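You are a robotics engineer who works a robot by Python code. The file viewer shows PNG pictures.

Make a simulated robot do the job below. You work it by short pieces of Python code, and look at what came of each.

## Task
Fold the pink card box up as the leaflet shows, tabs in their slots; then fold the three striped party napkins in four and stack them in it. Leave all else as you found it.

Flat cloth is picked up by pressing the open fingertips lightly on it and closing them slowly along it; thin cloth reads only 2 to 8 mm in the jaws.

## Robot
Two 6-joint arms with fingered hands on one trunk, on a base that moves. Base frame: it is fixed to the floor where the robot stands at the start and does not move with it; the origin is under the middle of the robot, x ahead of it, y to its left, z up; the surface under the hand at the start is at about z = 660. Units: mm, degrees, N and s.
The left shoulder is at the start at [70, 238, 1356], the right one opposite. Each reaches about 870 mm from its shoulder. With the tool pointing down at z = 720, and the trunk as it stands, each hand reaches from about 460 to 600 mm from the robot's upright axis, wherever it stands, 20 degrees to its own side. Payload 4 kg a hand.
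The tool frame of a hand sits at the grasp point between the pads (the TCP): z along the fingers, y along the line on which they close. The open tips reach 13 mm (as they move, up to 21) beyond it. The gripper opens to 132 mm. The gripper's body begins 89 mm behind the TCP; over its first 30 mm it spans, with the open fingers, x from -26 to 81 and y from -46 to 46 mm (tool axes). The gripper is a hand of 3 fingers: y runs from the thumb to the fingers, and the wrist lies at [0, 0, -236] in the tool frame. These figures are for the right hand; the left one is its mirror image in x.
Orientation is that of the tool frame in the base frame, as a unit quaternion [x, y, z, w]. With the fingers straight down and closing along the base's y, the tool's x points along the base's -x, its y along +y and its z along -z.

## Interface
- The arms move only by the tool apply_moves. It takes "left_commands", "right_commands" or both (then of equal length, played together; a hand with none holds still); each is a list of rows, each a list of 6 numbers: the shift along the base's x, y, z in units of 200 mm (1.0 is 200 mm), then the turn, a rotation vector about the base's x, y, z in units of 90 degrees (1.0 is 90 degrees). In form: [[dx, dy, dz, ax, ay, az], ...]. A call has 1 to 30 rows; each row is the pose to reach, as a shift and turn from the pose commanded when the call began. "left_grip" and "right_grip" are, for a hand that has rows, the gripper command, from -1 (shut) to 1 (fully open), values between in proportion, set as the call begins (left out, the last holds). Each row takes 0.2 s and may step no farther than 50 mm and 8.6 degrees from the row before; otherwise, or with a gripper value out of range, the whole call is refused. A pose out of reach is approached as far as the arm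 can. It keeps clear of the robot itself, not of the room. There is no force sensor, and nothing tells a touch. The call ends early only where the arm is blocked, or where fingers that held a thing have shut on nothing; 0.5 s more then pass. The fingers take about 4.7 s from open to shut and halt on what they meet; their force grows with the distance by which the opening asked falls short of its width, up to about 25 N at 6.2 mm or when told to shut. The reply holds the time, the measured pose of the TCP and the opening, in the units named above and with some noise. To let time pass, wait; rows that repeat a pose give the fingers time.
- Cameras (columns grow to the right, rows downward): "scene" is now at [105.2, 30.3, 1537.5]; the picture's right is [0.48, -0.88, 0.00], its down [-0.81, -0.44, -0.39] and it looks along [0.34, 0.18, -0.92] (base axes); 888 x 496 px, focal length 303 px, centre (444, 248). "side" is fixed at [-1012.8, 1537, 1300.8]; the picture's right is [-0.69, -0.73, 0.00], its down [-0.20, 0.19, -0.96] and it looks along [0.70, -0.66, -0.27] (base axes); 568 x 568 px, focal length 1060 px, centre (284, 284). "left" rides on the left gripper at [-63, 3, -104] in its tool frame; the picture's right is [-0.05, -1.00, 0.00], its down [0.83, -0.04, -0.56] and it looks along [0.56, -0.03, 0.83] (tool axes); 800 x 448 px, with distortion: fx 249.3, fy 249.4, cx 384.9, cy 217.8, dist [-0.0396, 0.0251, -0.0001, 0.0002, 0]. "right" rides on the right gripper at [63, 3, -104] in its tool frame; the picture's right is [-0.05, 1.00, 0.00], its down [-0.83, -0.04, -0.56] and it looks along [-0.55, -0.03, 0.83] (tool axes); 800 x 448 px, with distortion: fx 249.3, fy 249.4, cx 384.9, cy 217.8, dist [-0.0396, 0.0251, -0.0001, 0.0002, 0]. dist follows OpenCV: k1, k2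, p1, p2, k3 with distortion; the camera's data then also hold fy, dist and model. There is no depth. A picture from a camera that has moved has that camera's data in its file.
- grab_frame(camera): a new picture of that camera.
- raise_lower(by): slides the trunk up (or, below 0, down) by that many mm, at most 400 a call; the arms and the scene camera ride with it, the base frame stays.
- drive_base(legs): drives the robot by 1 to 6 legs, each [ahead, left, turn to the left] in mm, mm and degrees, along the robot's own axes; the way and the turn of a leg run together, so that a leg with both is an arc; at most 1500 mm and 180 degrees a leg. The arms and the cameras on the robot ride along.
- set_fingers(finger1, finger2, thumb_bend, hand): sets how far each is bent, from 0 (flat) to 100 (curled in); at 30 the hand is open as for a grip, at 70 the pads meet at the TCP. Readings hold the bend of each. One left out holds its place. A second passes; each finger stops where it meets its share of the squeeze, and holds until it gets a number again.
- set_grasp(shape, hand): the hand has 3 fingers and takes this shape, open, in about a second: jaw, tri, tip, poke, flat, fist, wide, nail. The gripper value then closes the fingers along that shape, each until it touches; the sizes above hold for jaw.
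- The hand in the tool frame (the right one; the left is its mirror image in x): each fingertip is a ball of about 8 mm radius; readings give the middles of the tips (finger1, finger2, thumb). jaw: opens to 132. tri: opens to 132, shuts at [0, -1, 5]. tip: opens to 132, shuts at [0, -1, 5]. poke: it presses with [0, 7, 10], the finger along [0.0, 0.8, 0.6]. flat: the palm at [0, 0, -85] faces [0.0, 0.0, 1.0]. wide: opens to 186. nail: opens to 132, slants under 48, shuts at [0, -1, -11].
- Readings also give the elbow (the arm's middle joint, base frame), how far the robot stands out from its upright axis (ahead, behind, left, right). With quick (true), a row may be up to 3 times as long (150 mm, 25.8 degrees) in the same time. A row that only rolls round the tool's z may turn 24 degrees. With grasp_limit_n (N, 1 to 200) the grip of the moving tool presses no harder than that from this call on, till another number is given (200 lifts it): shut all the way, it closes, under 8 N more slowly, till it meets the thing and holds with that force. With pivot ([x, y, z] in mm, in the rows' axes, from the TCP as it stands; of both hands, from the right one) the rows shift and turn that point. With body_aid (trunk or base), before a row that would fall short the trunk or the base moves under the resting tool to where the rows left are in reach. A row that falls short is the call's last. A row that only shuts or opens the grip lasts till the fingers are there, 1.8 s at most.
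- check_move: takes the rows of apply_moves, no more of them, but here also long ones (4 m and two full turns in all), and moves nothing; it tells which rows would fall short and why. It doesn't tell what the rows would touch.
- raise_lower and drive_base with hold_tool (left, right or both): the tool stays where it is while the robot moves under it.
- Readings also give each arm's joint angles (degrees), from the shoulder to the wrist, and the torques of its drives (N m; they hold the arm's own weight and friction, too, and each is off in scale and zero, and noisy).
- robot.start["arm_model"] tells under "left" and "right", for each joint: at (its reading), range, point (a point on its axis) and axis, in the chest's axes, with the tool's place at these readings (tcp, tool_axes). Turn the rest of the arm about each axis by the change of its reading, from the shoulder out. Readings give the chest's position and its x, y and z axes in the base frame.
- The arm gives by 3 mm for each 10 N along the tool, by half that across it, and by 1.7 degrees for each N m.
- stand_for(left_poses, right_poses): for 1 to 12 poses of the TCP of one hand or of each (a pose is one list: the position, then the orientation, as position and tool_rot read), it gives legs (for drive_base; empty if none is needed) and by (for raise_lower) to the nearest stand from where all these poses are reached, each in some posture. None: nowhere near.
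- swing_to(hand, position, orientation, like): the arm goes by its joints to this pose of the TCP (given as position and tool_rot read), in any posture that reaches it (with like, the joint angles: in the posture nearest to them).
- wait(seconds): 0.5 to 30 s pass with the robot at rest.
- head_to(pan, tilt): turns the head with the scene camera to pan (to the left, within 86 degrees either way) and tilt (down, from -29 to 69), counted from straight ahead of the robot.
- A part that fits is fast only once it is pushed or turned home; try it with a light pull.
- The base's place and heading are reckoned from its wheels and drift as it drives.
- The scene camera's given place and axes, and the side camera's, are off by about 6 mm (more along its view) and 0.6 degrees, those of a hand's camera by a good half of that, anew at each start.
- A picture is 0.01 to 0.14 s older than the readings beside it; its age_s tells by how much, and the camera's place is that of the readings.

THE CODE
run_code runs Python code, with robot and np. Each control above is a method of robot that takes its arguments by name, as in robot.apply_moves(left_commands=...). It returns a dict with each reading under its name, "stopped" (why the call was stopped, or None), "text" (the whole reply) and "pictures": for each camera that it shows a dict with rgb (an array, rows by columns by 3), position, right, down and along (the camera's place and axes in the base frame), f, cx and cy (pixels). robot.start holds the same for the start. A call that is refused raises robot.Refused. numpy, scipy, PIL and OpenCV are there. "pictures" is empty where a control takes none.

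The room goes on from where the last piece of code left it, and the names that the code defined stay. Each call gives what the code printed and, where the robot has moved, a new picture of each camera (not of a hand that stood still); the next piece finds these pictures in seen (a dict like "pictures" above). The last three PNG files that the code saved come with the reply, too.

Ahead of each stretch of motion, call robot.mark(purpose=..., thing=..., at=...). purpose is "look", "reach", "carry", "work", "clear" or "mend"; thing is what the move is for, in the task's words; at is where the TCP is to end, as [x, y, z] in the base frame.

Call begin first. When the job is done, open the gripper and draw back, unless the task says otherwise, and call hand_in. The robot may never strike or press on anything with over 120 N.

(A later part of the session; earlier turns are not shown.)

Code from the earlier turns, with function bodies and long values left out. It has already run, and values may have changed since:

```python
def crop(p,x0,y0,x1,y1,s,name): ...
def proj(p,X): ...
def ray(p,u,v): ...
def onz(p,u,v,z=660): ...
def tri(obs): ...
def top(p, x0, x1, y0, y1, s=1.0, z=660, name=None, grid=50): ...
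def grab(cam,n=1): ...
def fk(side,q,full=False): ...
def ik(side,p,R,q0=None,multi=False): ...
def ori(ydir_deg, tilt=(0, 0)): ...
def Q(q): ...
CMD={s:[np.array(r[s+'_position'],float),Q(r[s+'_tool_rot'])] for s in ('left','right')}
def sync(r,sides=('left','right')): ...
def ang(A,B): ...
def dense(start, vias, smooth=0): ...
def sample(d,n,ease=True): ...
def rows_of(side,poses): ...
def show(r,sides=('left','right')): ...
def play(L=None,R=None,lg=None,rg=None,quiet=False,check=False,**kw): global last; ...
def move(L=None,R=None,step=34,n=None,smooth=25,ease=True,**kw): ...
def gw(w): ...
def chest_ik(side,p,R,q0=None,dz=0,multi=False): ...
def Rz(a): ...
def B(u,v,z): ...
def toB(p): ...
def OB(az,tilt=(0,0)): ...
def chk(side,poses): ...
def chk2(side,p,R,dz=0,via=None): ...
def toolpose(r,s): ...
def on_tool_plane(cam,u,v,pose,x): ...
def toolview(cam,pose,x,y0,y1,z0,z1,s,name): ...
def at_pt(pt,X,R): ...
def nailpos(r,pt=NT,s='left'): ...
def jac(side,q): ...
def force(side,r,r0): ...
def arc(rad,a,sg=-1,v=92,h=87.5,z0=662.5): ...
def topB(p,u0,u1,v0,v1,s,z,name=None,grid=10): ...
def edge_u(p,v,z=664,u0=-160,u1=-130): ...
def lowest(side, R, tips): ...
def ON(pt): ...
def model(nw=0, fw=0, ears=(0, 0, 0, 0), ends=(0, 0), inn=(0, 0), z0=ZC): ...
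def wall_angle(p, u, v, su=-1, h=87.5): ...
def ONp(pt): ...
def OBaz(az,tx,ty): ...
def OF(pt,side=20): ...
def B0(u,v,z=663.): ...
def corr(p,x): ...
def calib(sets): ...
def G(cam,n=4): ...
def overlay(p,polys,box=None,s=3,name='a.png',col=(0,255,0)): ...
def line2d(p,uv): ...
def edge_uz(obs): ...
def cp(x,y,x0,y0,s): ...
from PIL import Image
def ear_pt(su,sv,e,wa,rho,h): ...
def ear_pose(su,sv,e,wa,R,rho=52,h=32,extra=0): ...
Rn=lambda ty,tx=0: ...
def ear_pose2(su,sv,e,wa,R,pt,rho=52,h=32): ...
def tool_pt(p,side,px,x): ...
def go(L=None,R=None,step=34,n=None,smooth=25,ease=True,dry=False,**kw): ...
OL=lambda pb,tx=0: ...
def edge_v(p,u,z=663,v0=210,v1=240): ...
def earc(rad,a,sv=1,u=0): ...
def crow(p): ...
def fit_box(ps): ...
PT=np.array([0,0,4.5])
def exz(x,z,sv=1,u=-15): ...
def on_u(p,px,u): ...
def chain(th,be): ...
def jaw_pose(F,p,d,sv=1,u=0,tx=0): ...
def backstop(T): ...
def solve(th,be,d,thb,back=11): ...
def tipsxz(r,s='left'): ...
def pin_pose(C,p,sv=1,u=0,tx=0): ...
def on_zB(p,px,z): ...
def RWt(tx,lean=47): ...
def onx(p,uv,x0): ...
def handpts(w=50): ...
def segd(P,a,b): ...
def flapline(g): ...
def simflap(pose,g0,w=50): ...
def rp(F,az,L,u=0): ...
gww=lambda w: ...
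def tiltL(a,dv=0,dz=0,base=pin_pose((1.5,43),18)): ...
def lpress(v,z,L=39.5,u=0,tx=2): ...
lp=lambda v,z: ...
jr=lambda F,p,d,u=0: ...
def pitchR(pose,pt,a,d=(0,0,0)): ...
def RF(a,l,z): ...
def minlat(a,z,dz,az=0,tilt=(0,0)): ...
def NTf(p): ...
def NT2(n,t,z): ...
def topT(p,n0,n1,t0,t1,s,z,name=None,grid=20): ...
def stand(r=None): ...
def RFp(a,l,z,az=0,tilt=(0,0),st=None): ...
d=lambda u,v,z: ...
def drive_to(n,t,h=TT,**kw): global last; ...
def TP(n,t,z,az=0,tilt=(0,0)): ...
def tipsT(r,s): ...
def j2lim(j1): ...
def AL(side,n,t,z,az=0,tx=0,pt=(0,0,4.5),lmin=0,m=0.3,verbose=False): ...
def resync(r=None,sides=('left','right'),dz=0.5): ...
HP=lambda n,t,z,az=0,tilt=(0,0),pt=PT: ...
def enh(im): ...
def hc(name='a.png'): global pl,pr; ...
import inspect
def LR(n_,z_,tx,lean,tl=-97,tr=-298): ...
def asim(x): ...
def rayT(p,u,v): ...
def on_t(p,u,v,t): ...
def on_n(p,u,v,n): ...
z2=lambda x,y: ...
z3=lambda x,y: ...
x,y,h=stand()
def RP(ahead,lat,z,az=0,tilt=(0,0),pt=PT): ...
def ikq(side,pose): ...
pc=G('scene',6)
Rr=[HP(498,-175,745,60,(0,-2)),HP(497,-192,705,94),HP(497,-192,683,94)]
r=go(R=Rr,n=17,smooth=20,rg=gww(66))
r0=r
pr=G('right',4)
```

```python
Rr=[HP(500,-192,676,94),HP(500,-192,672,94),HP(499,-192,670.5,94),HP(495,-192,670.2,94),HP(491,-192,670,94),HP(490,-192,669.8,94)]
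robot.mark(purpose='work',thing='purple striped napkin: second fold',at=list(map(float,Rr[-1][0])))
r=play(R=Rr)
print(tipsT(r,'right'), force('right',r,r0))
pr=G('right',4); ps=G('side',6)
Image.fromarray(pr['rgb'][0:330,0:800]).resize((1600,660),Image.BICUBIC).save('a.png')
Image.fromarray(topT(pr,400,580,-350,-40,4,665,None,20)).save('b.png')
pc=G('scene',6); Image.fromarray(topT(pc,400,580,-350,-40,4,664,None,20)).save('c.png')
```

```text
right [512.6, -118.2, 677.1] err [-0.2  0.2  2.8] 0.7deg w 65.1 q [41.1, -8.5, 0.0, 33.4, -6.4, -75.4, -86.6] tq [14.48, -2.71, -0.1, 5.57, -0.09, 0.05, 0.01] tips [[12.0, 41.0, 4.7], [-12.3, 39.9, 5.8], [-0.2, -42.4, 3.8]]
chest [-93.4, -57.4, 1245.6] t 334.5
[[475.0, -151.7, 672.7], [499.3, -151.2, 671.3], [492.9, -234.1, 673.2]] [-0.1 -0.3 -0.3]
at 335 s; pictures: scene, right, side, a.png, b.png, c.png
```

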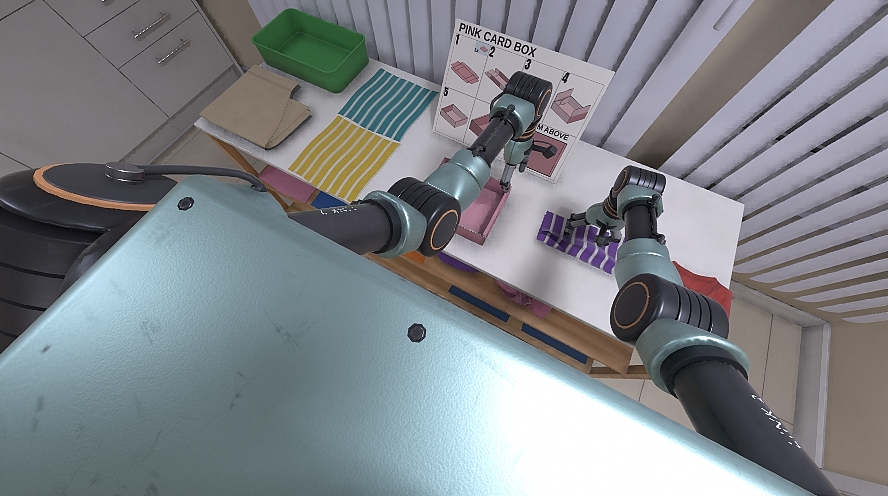

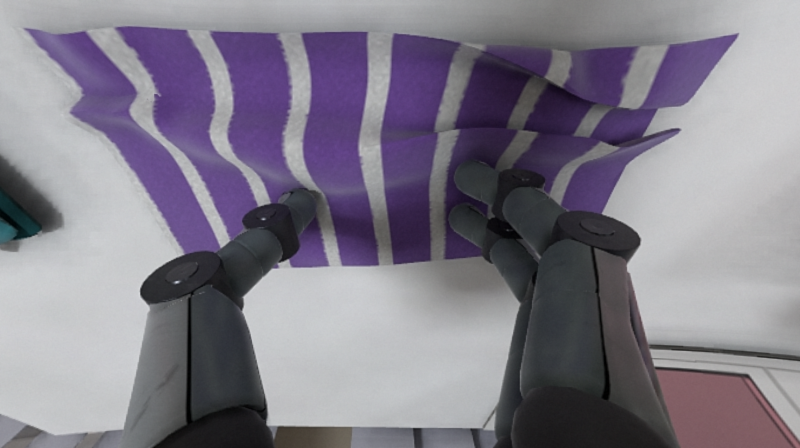

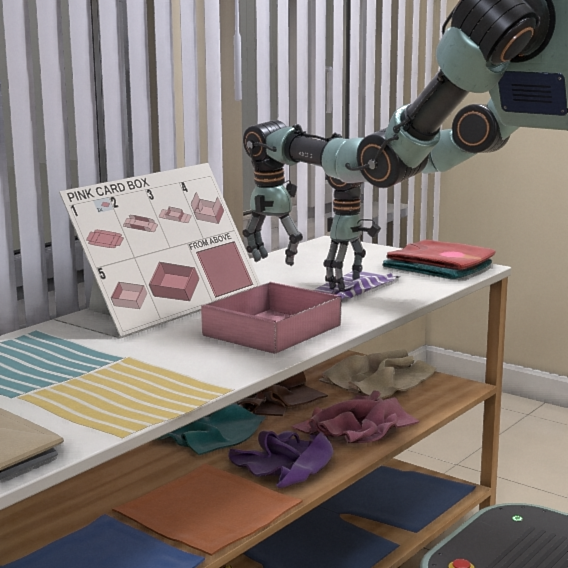

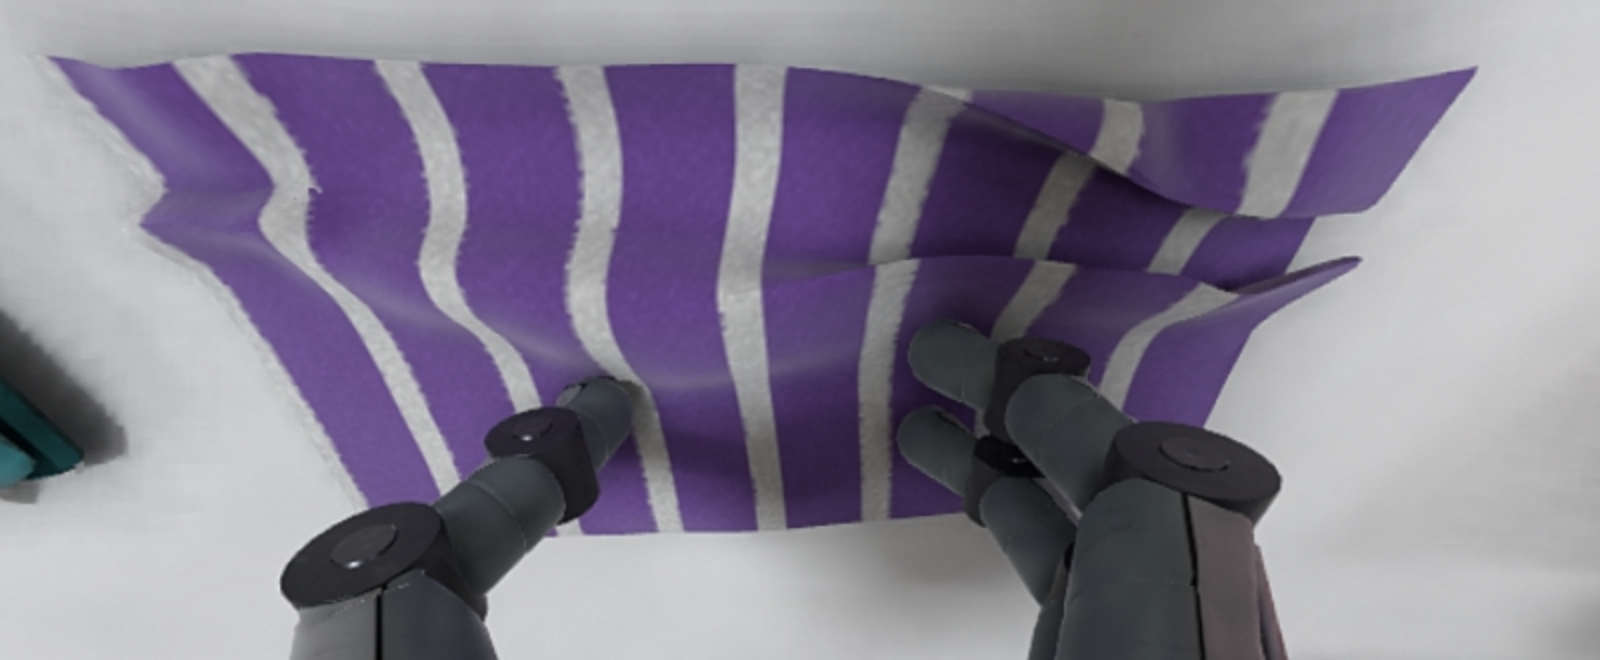

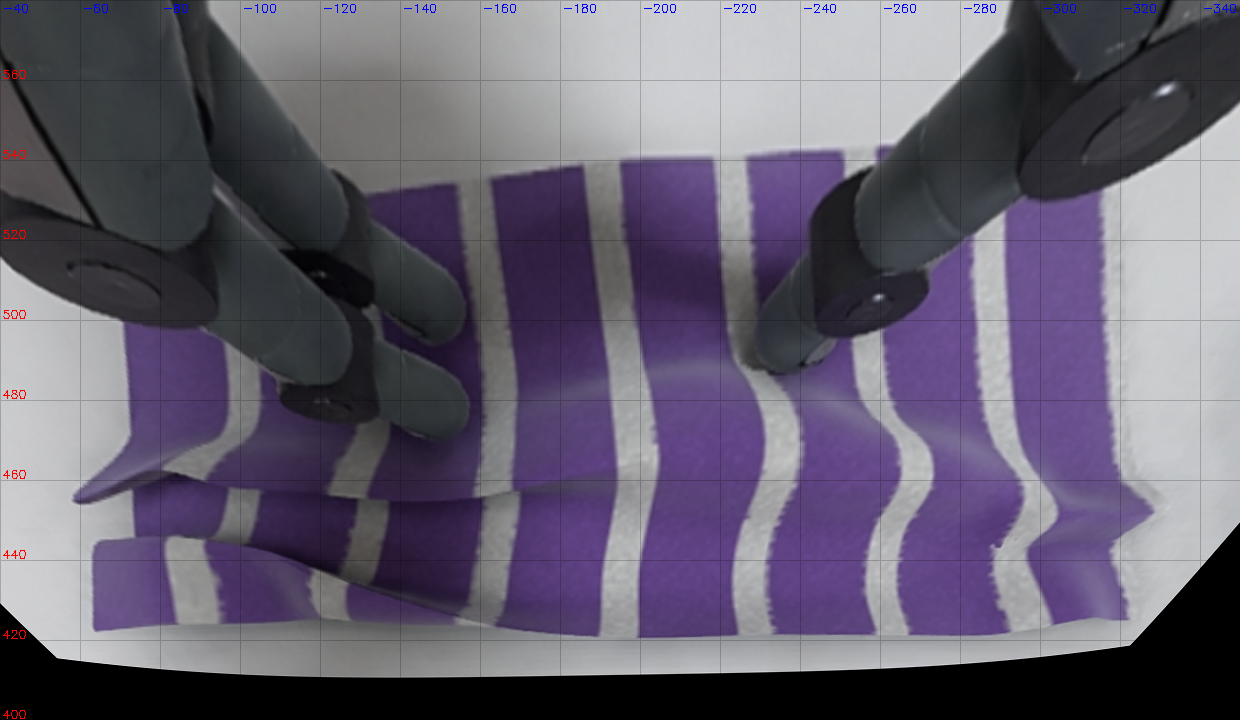

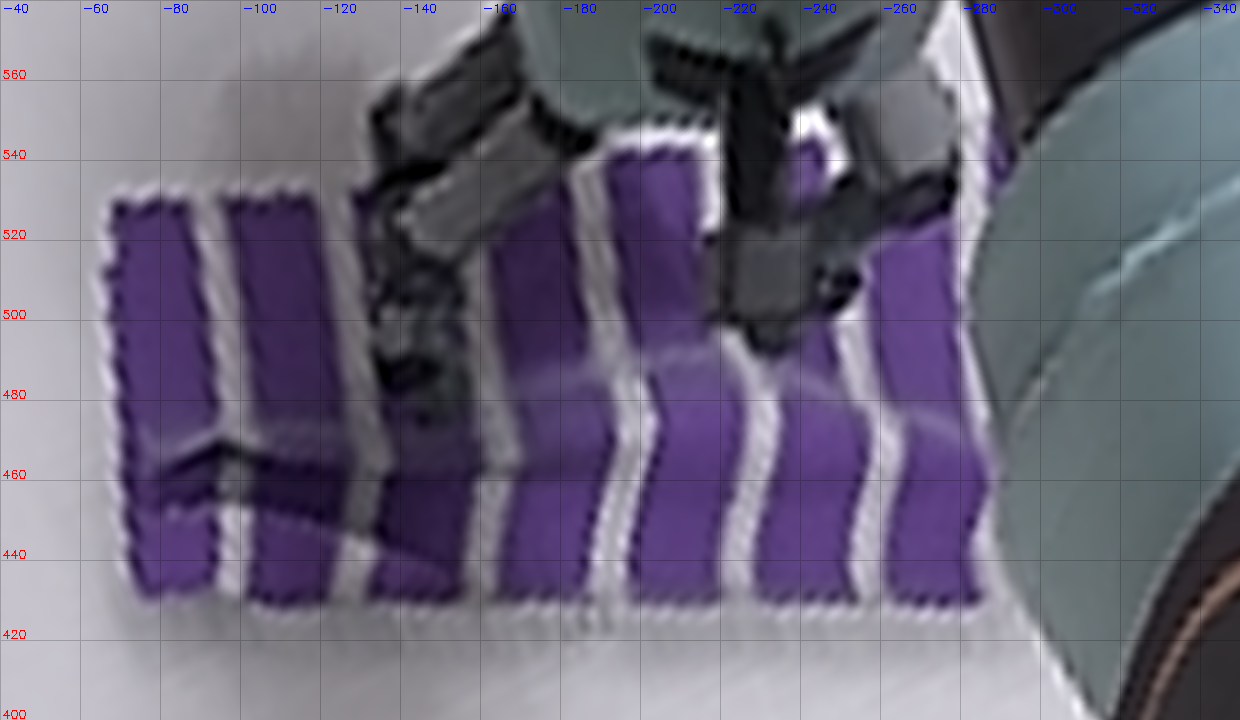

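```python
Rr=[HP(490,-192,668,94),HP(488,-192,667.4,94),HP(484,-192,667.3,94),HP(481,-192,667.2,94)]
robot.mark(purpose='work',thing='purple striped napkin: second fold',at=list(map(float,Rr[-1][0])))
r=play(R=Rr)
print(tipsT(r,'right'), force('right',r,r0))
pr=G('right',4); ps=G('side',6)
Image.fromarray(pr['rgb'][0:330,0:800]).resize((1600,660),Image.BICUBIC).save('a.png')
Image.fromarray(topT(pr,400,580,-350,-40,4,665,None,20)).save('b.png')
pc=G('scene',6); Image.fromarray(topT(pc,400,580,-350,-40,4,664,None,20)).save('c.png')
```

```text
right [504.2, -119.8, 675.6] err [ 0.3 -0.1  3.9] 0.7deg w 65.6 q [37.7, -8.6, 0.0, 39.0, -6.6, -77.5, -87.0] tq [11.34, -2.27, -0.04, 4.88, -0.13, -0.33, -0.1] tips [[12.0, 41.0, 4.7], [-12.3, 40.4, 5.0], [-0.2, -42.4, 3.8]]
chest [-93.5, -57.2, 1245.6] t 335.7
[[466.6, -152.0, 671.2], [490.9, -151.0, 670.7], [484.2, -234.4, 671.6]] [1.4 0.1 3.2]
at 336 s; pictures: scene, right, side, a.png, b.png, c.png
```

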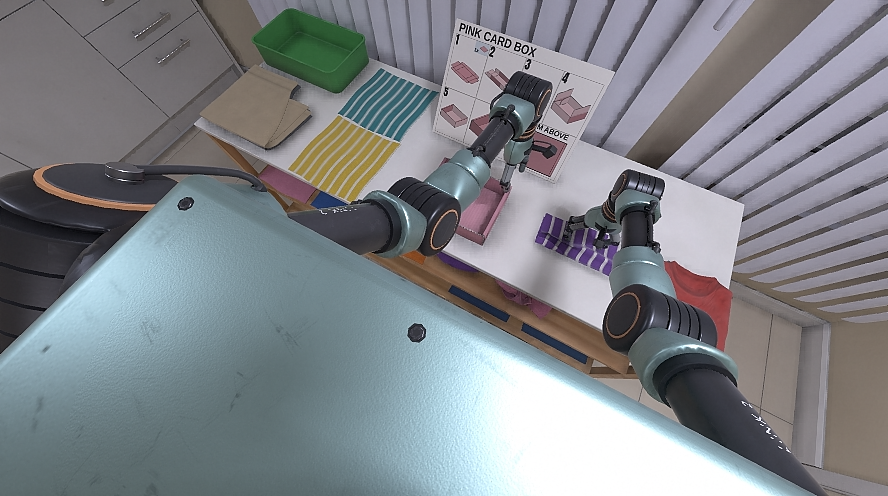

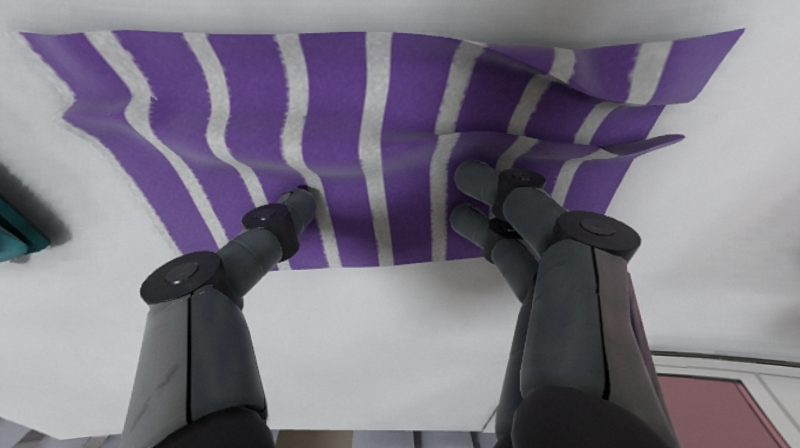

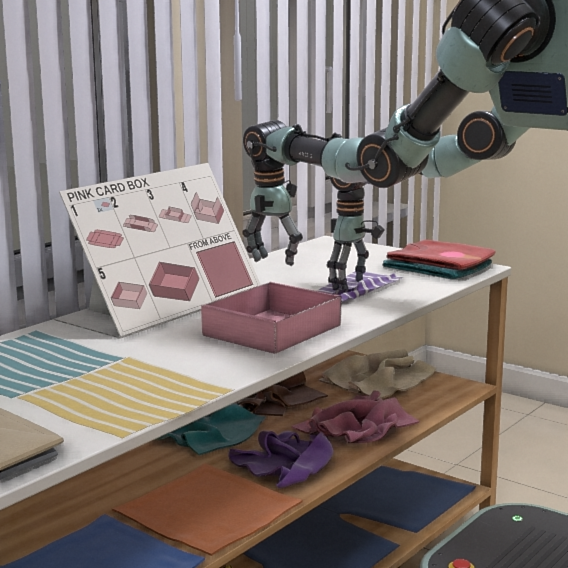

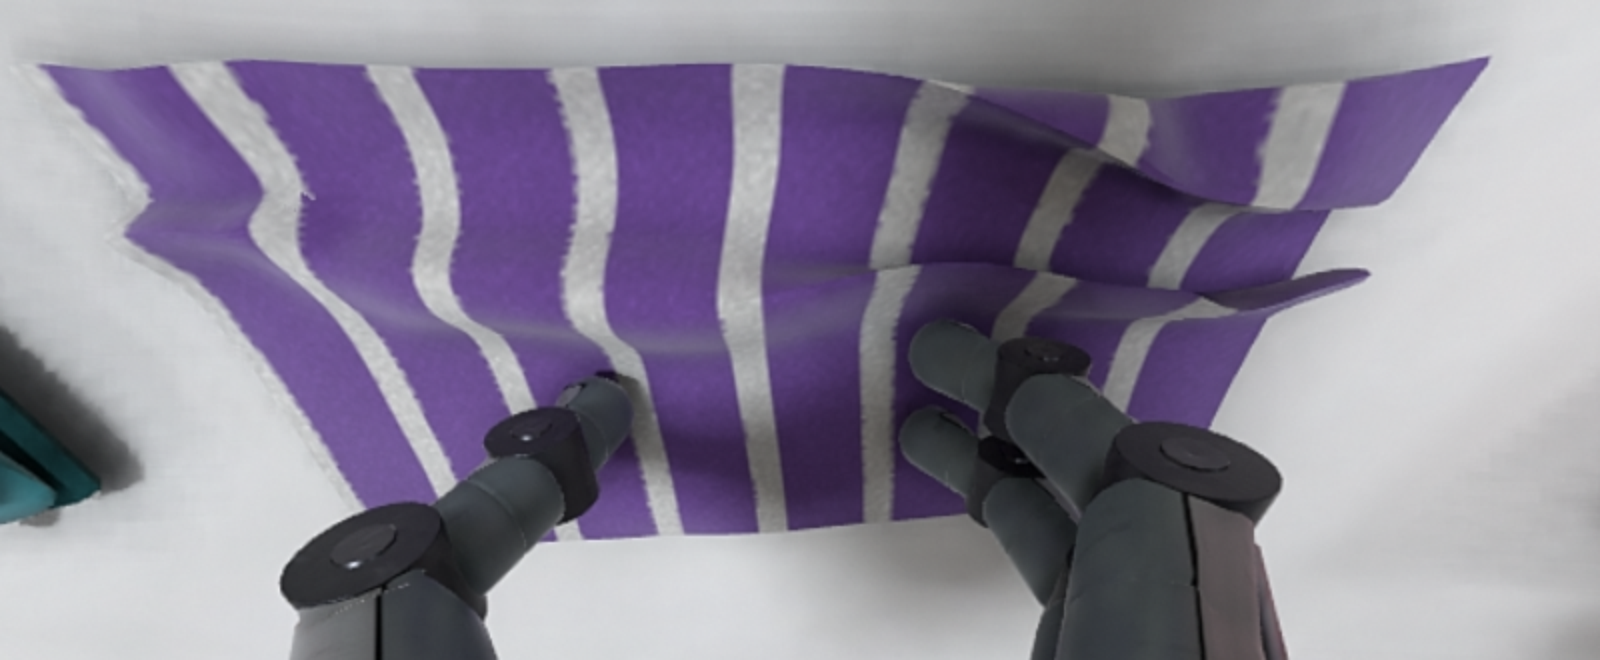

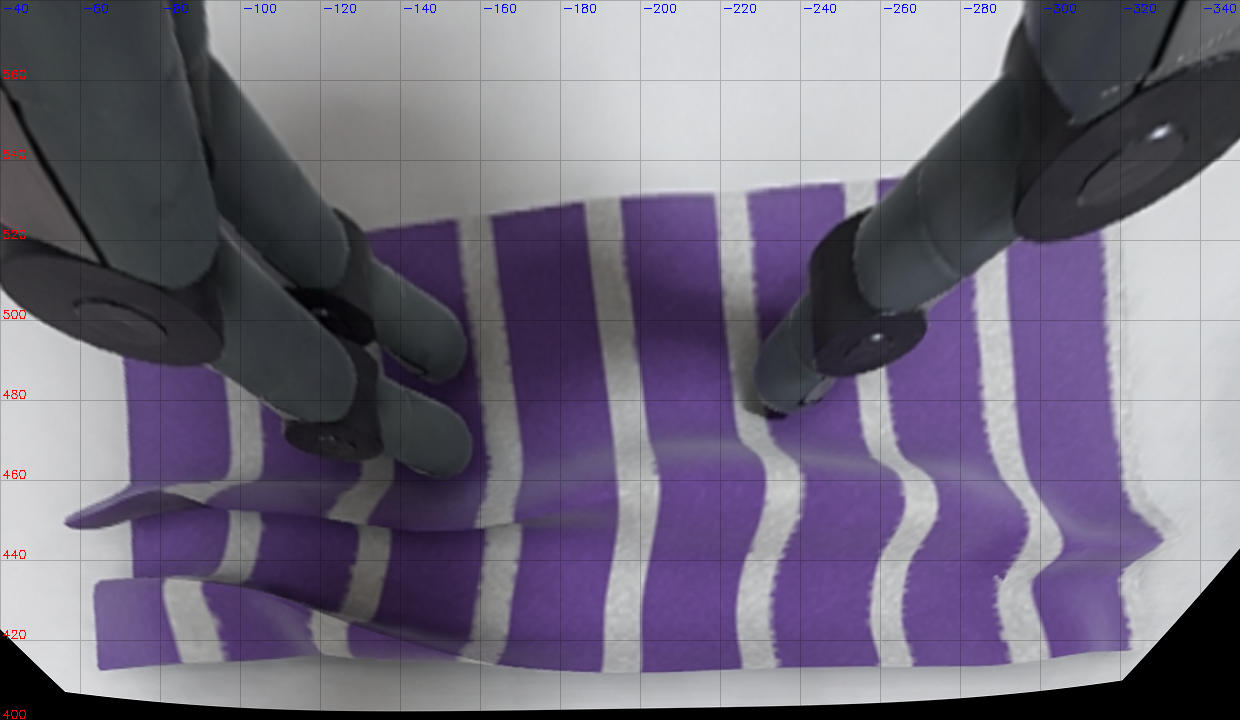

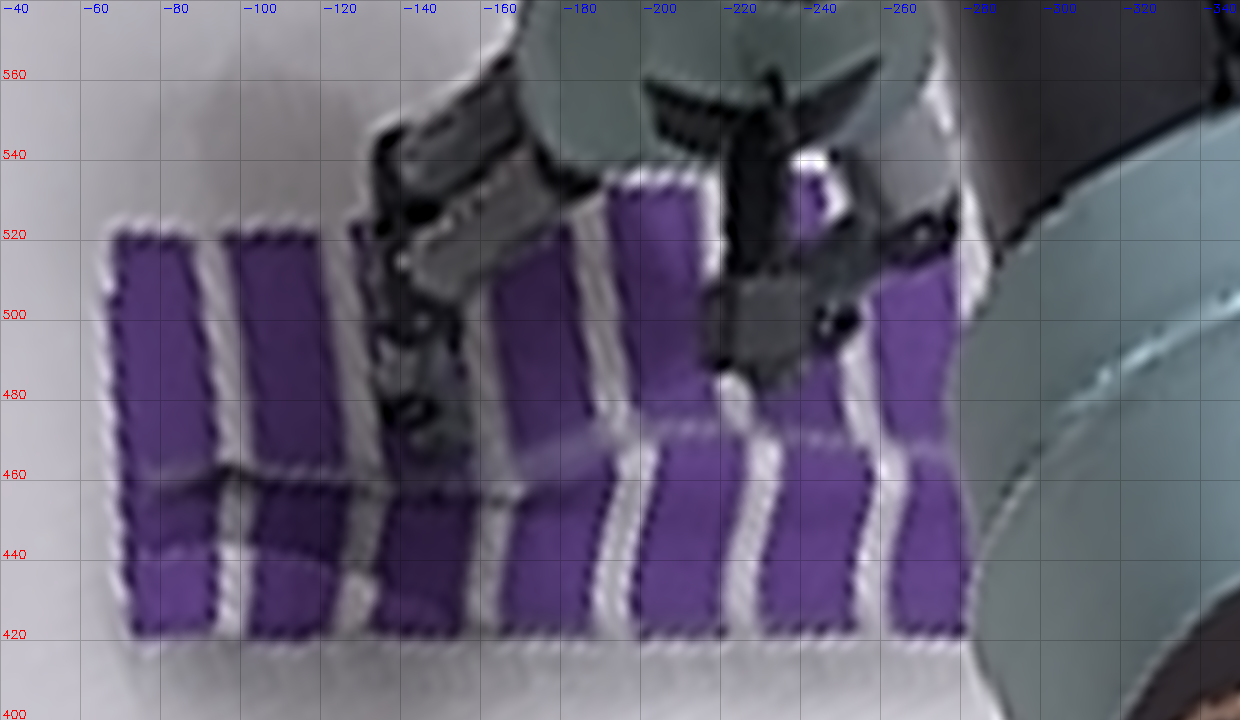

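```python
robot.mark(purpose='work',thing='purple striped napkin: pinch for second fold',at=list(map(float,CMD['right'][0])))
r=play(R=[CMD['right']],rg=gww(34),grasp_limit_n=7)
print(tipsT(r,'right'), force('right',r,r0))
pr=G('right',4); ps=G('side',6)
Image.fromarray(pr['rgb'][0:330,0:800]).resize((1600,660),Image.BICUBIC).save('a.png')
Image.fromarray(ps['rgb'][230:320,295:425]).resize((1300,900),Image.BICUBIC).save('b.png')
```

```text
right [503.2, -119.6, 674.5] err [-0.7  0.1  2.8] 0.7deg w 34.3 q [37.7, -8.7, 0.0, 38.8, -6.7, -77.5, -87.0] tq [13.04, -1.46, 0.0, 4.98, -0.2, 0.06, -0.04] tips [[11.9, 24.3, 3.7], [-11.9, 23.2, 4.9], [-0.1, -21.2, 1.7]]
chest [-93.5, -57.2, 1245.6] t 336.8
[[466.8, -168.4, 671.1], [490.6, -167.9, 669.6], [481.8, -213.0, 672.7]] [-0.4  1.   2.5]
at 337 s; pictures: scene, right, side, a.png, b.png
```

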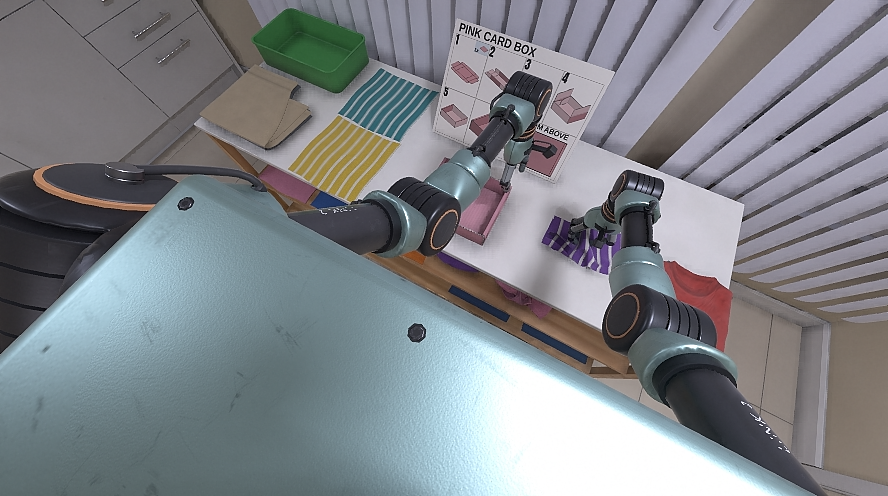

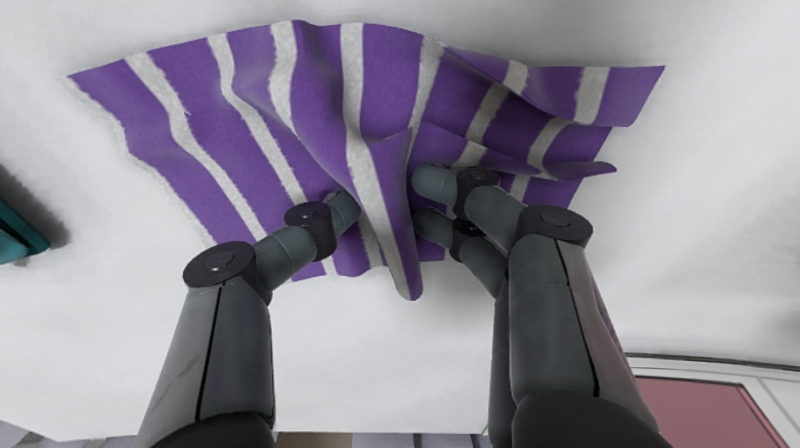

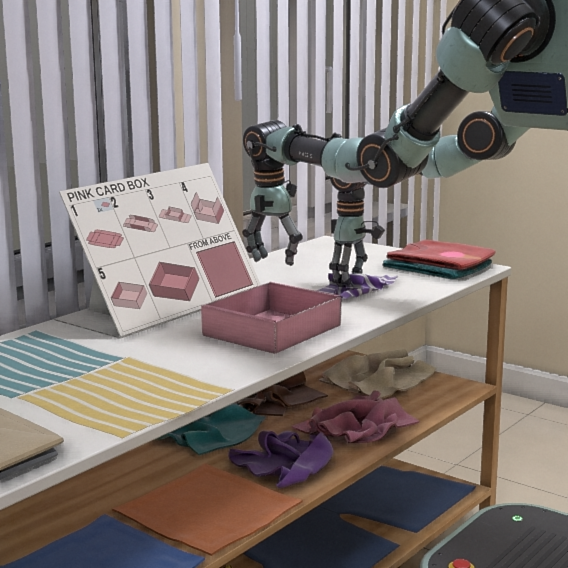

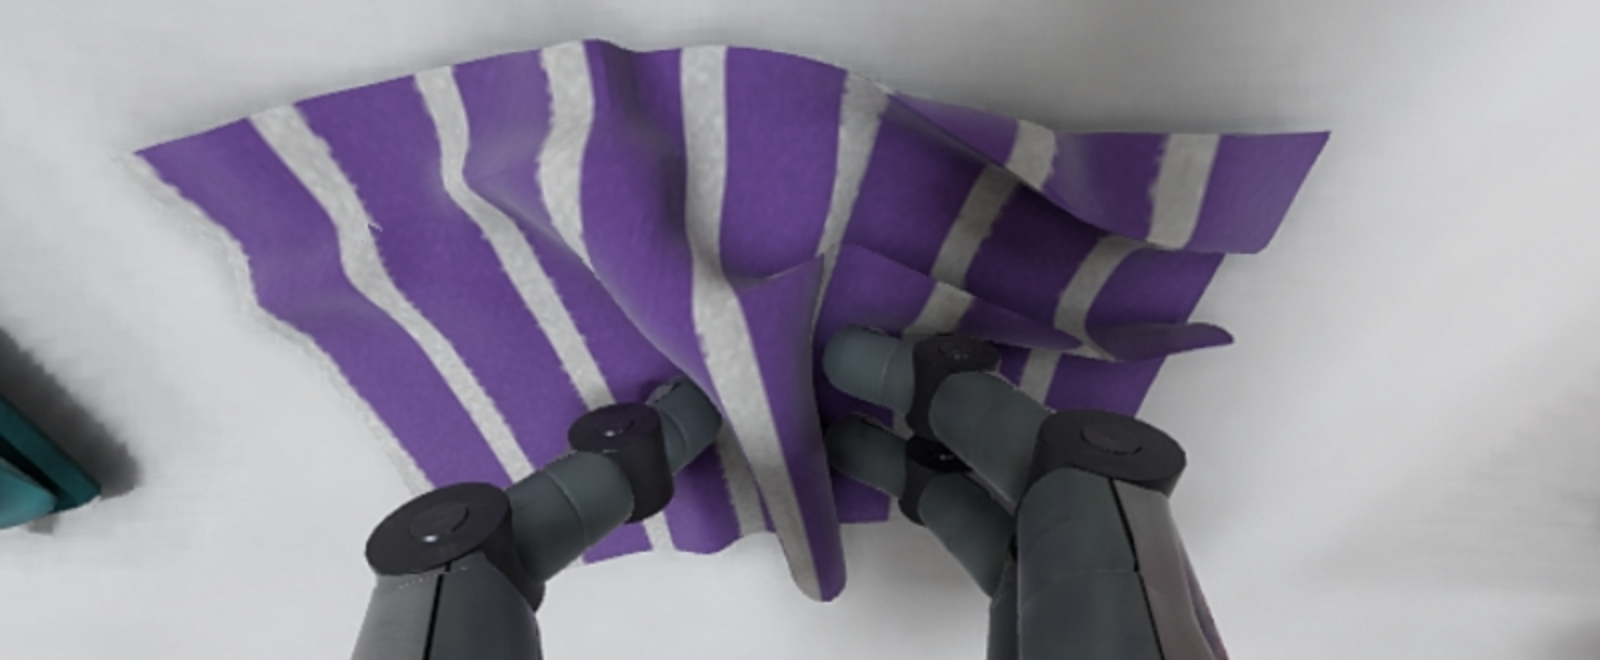

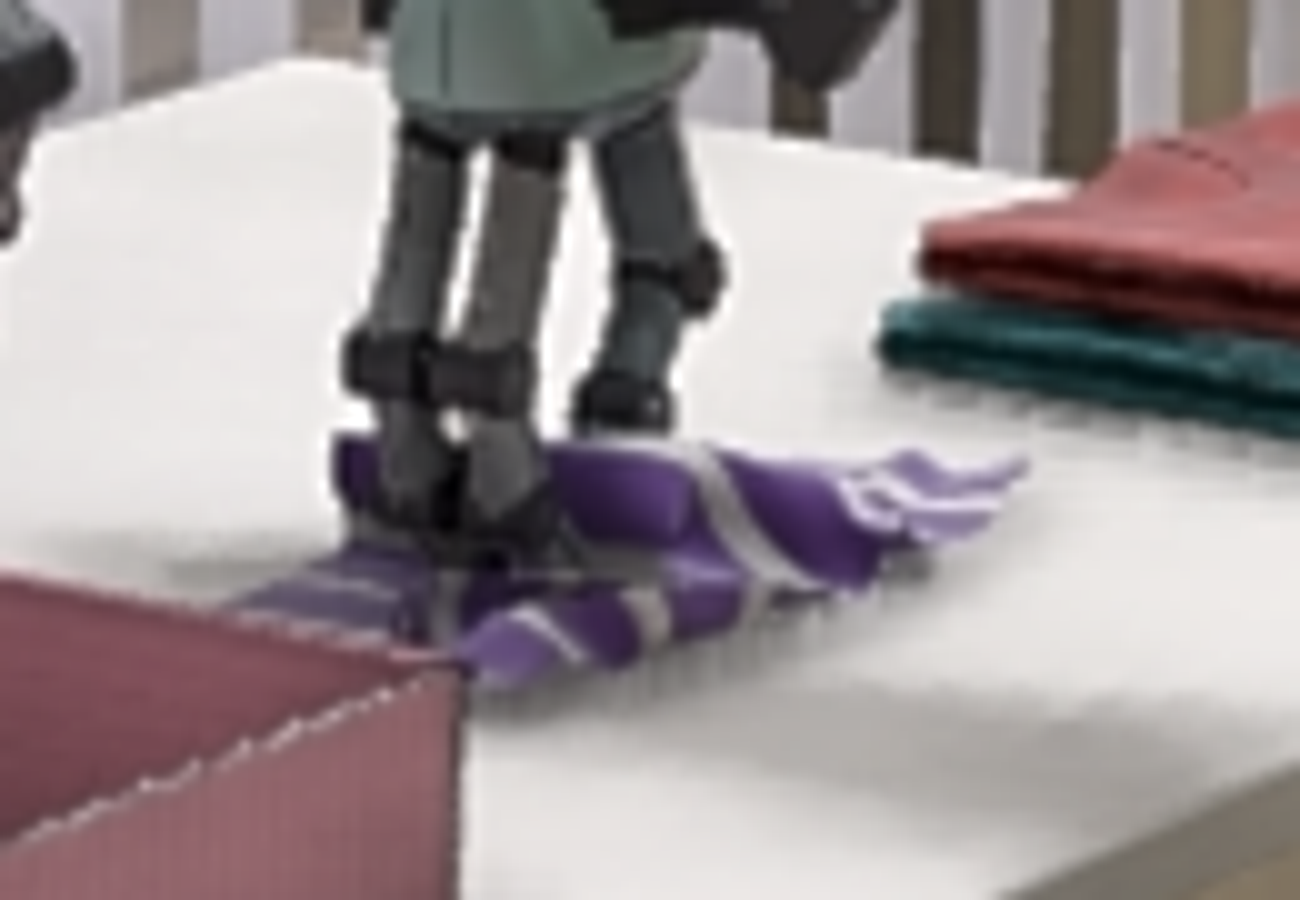

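```python
r=play(R=[CMD['right']]*1,rg=-1,grasp_limit_n=7)
print(tipsT(r,'right'), force('right',r,r0))
pr=G('right',4); ps=G('side',6)
Image.fromarray(pr['rgb'][0:330,0:800]).resize((1600,660),Image.BICUBIC).save('a.png')
Image.fromarray(ps['rgb'][230:320,295:425]).resize((1300,900),Image.BICUBIC).save('b.png')
```

```text
right [503.3, -119.9, 674.1] err [-0.6 -0.2  2.4] 0.8deg w 22.1 q [37.7, -8.7, 0.0, 38.7, -6.8, -77.4, -87.0] tq [13.3, -2.28, -0.12, 5.34, -0.13, 0.04, -0.03] tips [[12.2, 16.1, 4.0], [-11.4, 15.8, 3.3], [-0.2, -14.4, 2.3]]
chest [-93.3, -57.2, 1245.6] t 337.8
[[467.1, -176.9, 670.3], [490.7, -175.6, 670.7], [481.5, -206.5, 671.7]] [-0.2  0.1  1.6]
at 339 s; pictures: scene, right, side, a.png, b.png
```

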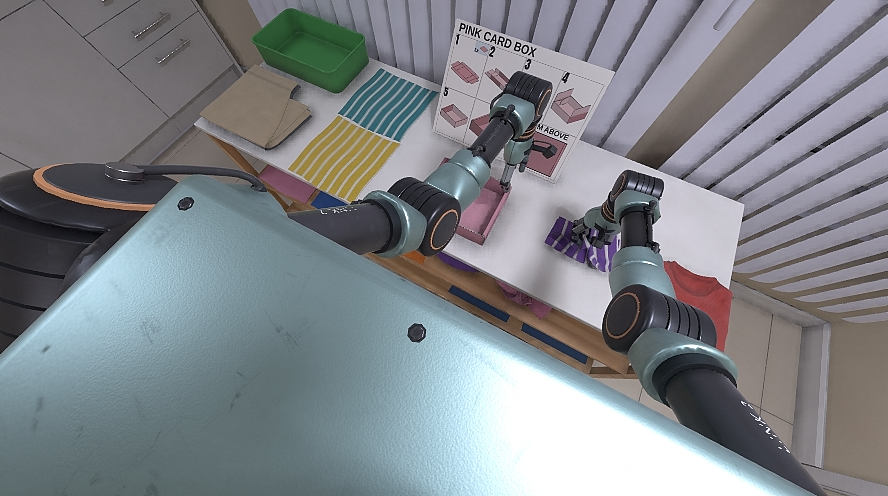

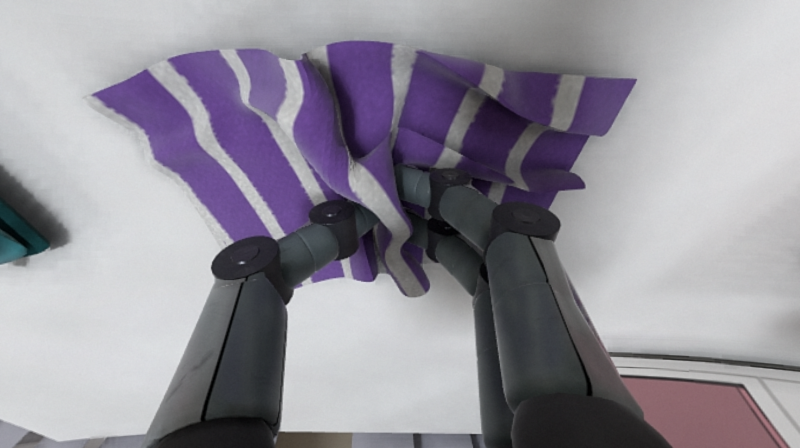

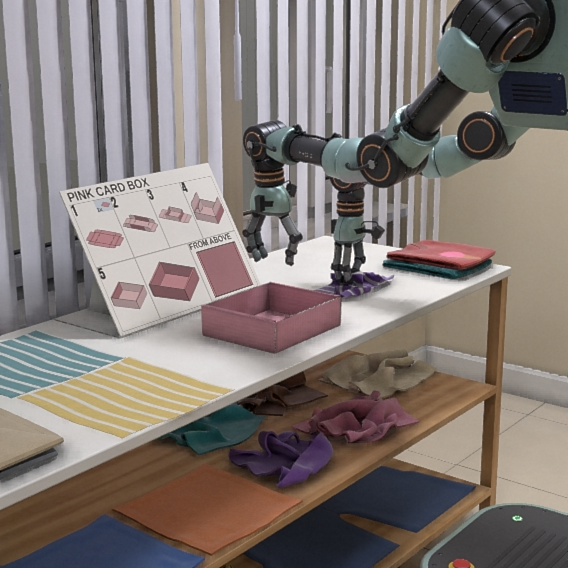

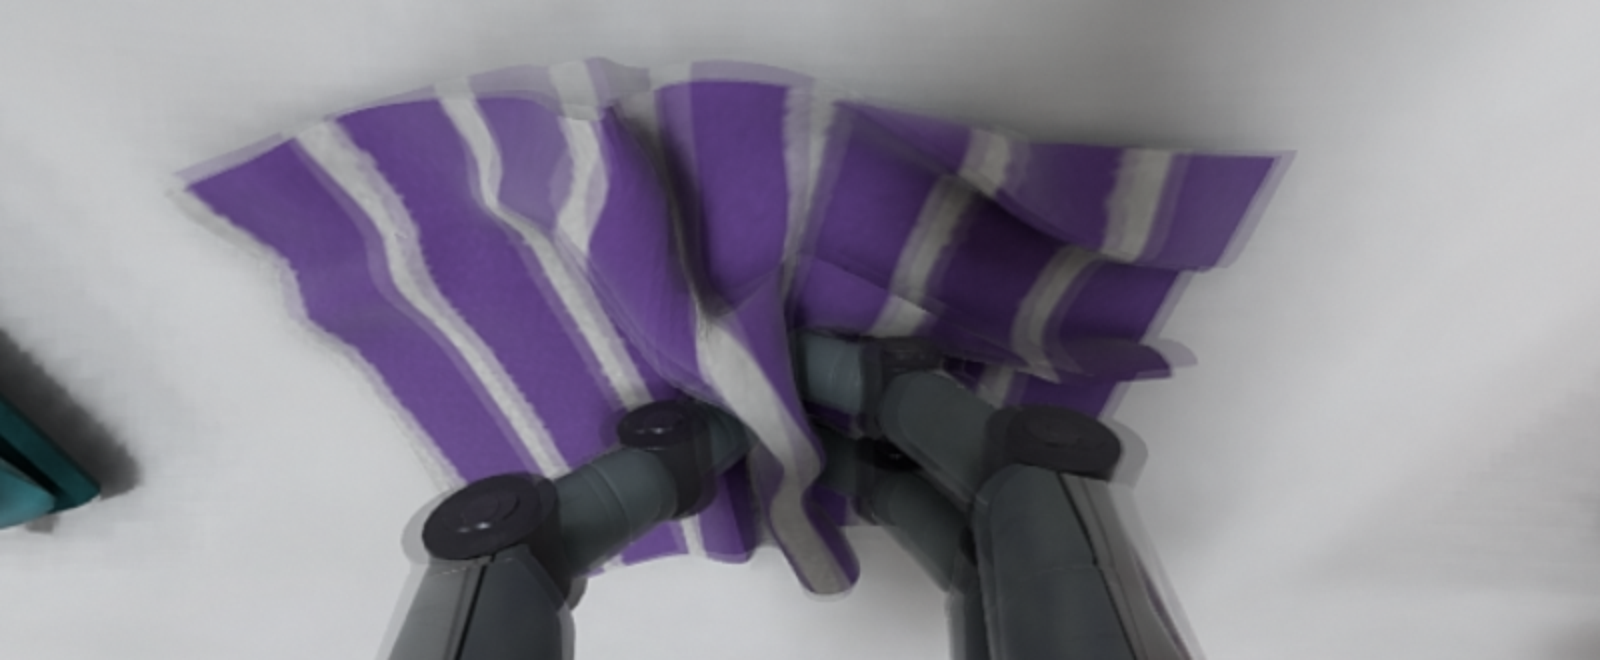

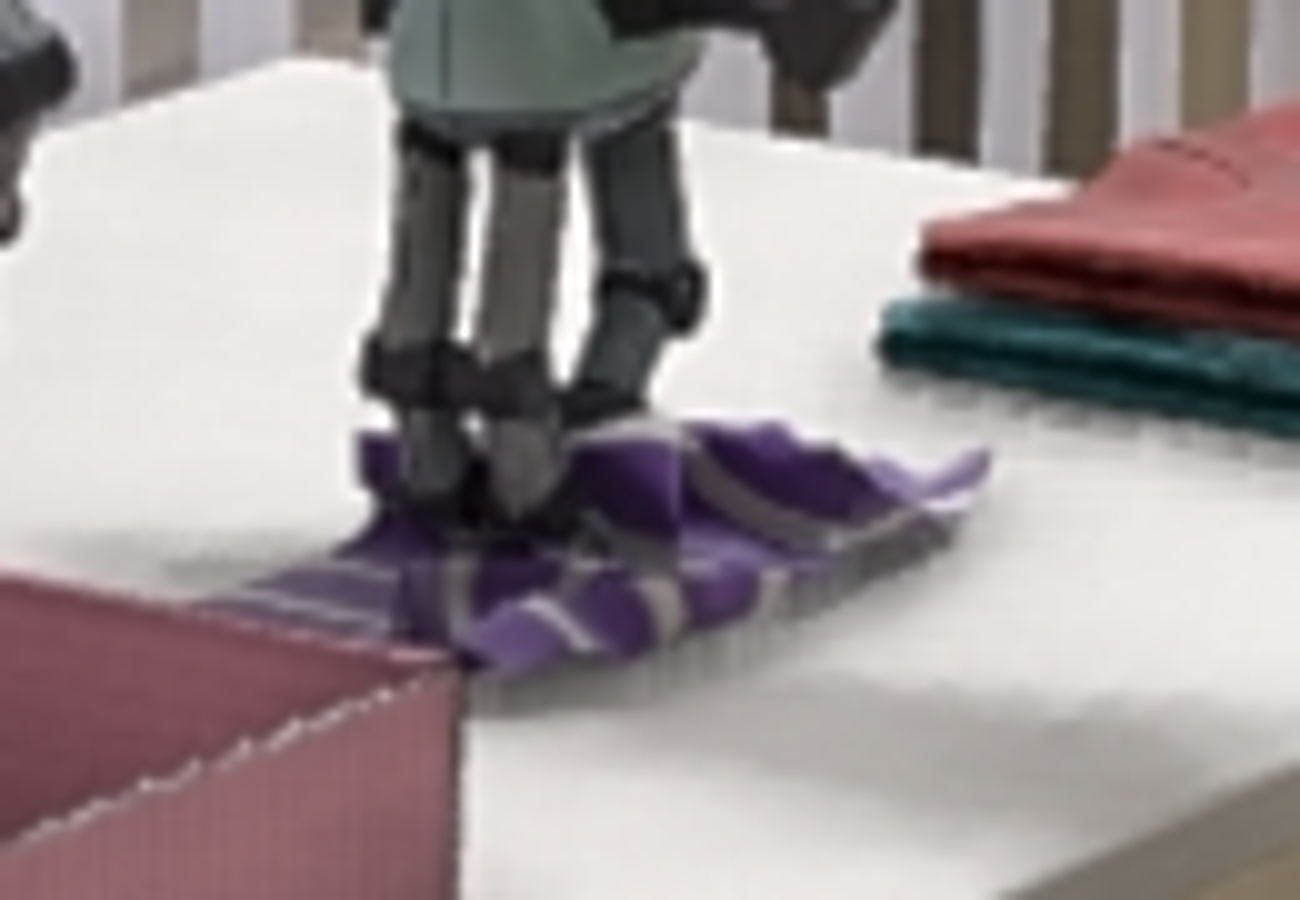

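```python
r=robot.wait(seconds=1.0); last=r; show(r,['right'])
print(tipsT(r,'right'), force('right',r,r0))
pr=G('right',4); ps=G('side',6)
Image.fromarray(pr['rgb'][0:330,0:800]).resize((1600,660),Image.BICUBIC).save('a.png')
Image.fromarray(ps['rgb'][230:320,295:425]).resize((1300,900),Image.BICUBIC).save('b.png')
```

```text
right [503.3, -119.8, 674.5] err [-0.6 -0.1  2.8] 0.7deg w 7.0 q [37.7, -8.7, 0.0, 38.7, -6.8, -77.4, -87.0] tq [12.71, -1.98, 0.08, 5.14, -0.08, -0.04, -0.04] tips [[11.6, 9.3, 4.3], [-12.0, 9.4, 4.1], [-0.4, -7.8, 1.6]]
chest [-93.5, -57.2, 1245.6] t 340.2
[[468.2, -183.5, 670.4], [491.7, -181.9, 670.3], [481.3, -199.8, 672.9]] [0.1 0.4 2.4]
at 340 s; pictures: scene, side, a.png, b.png
```

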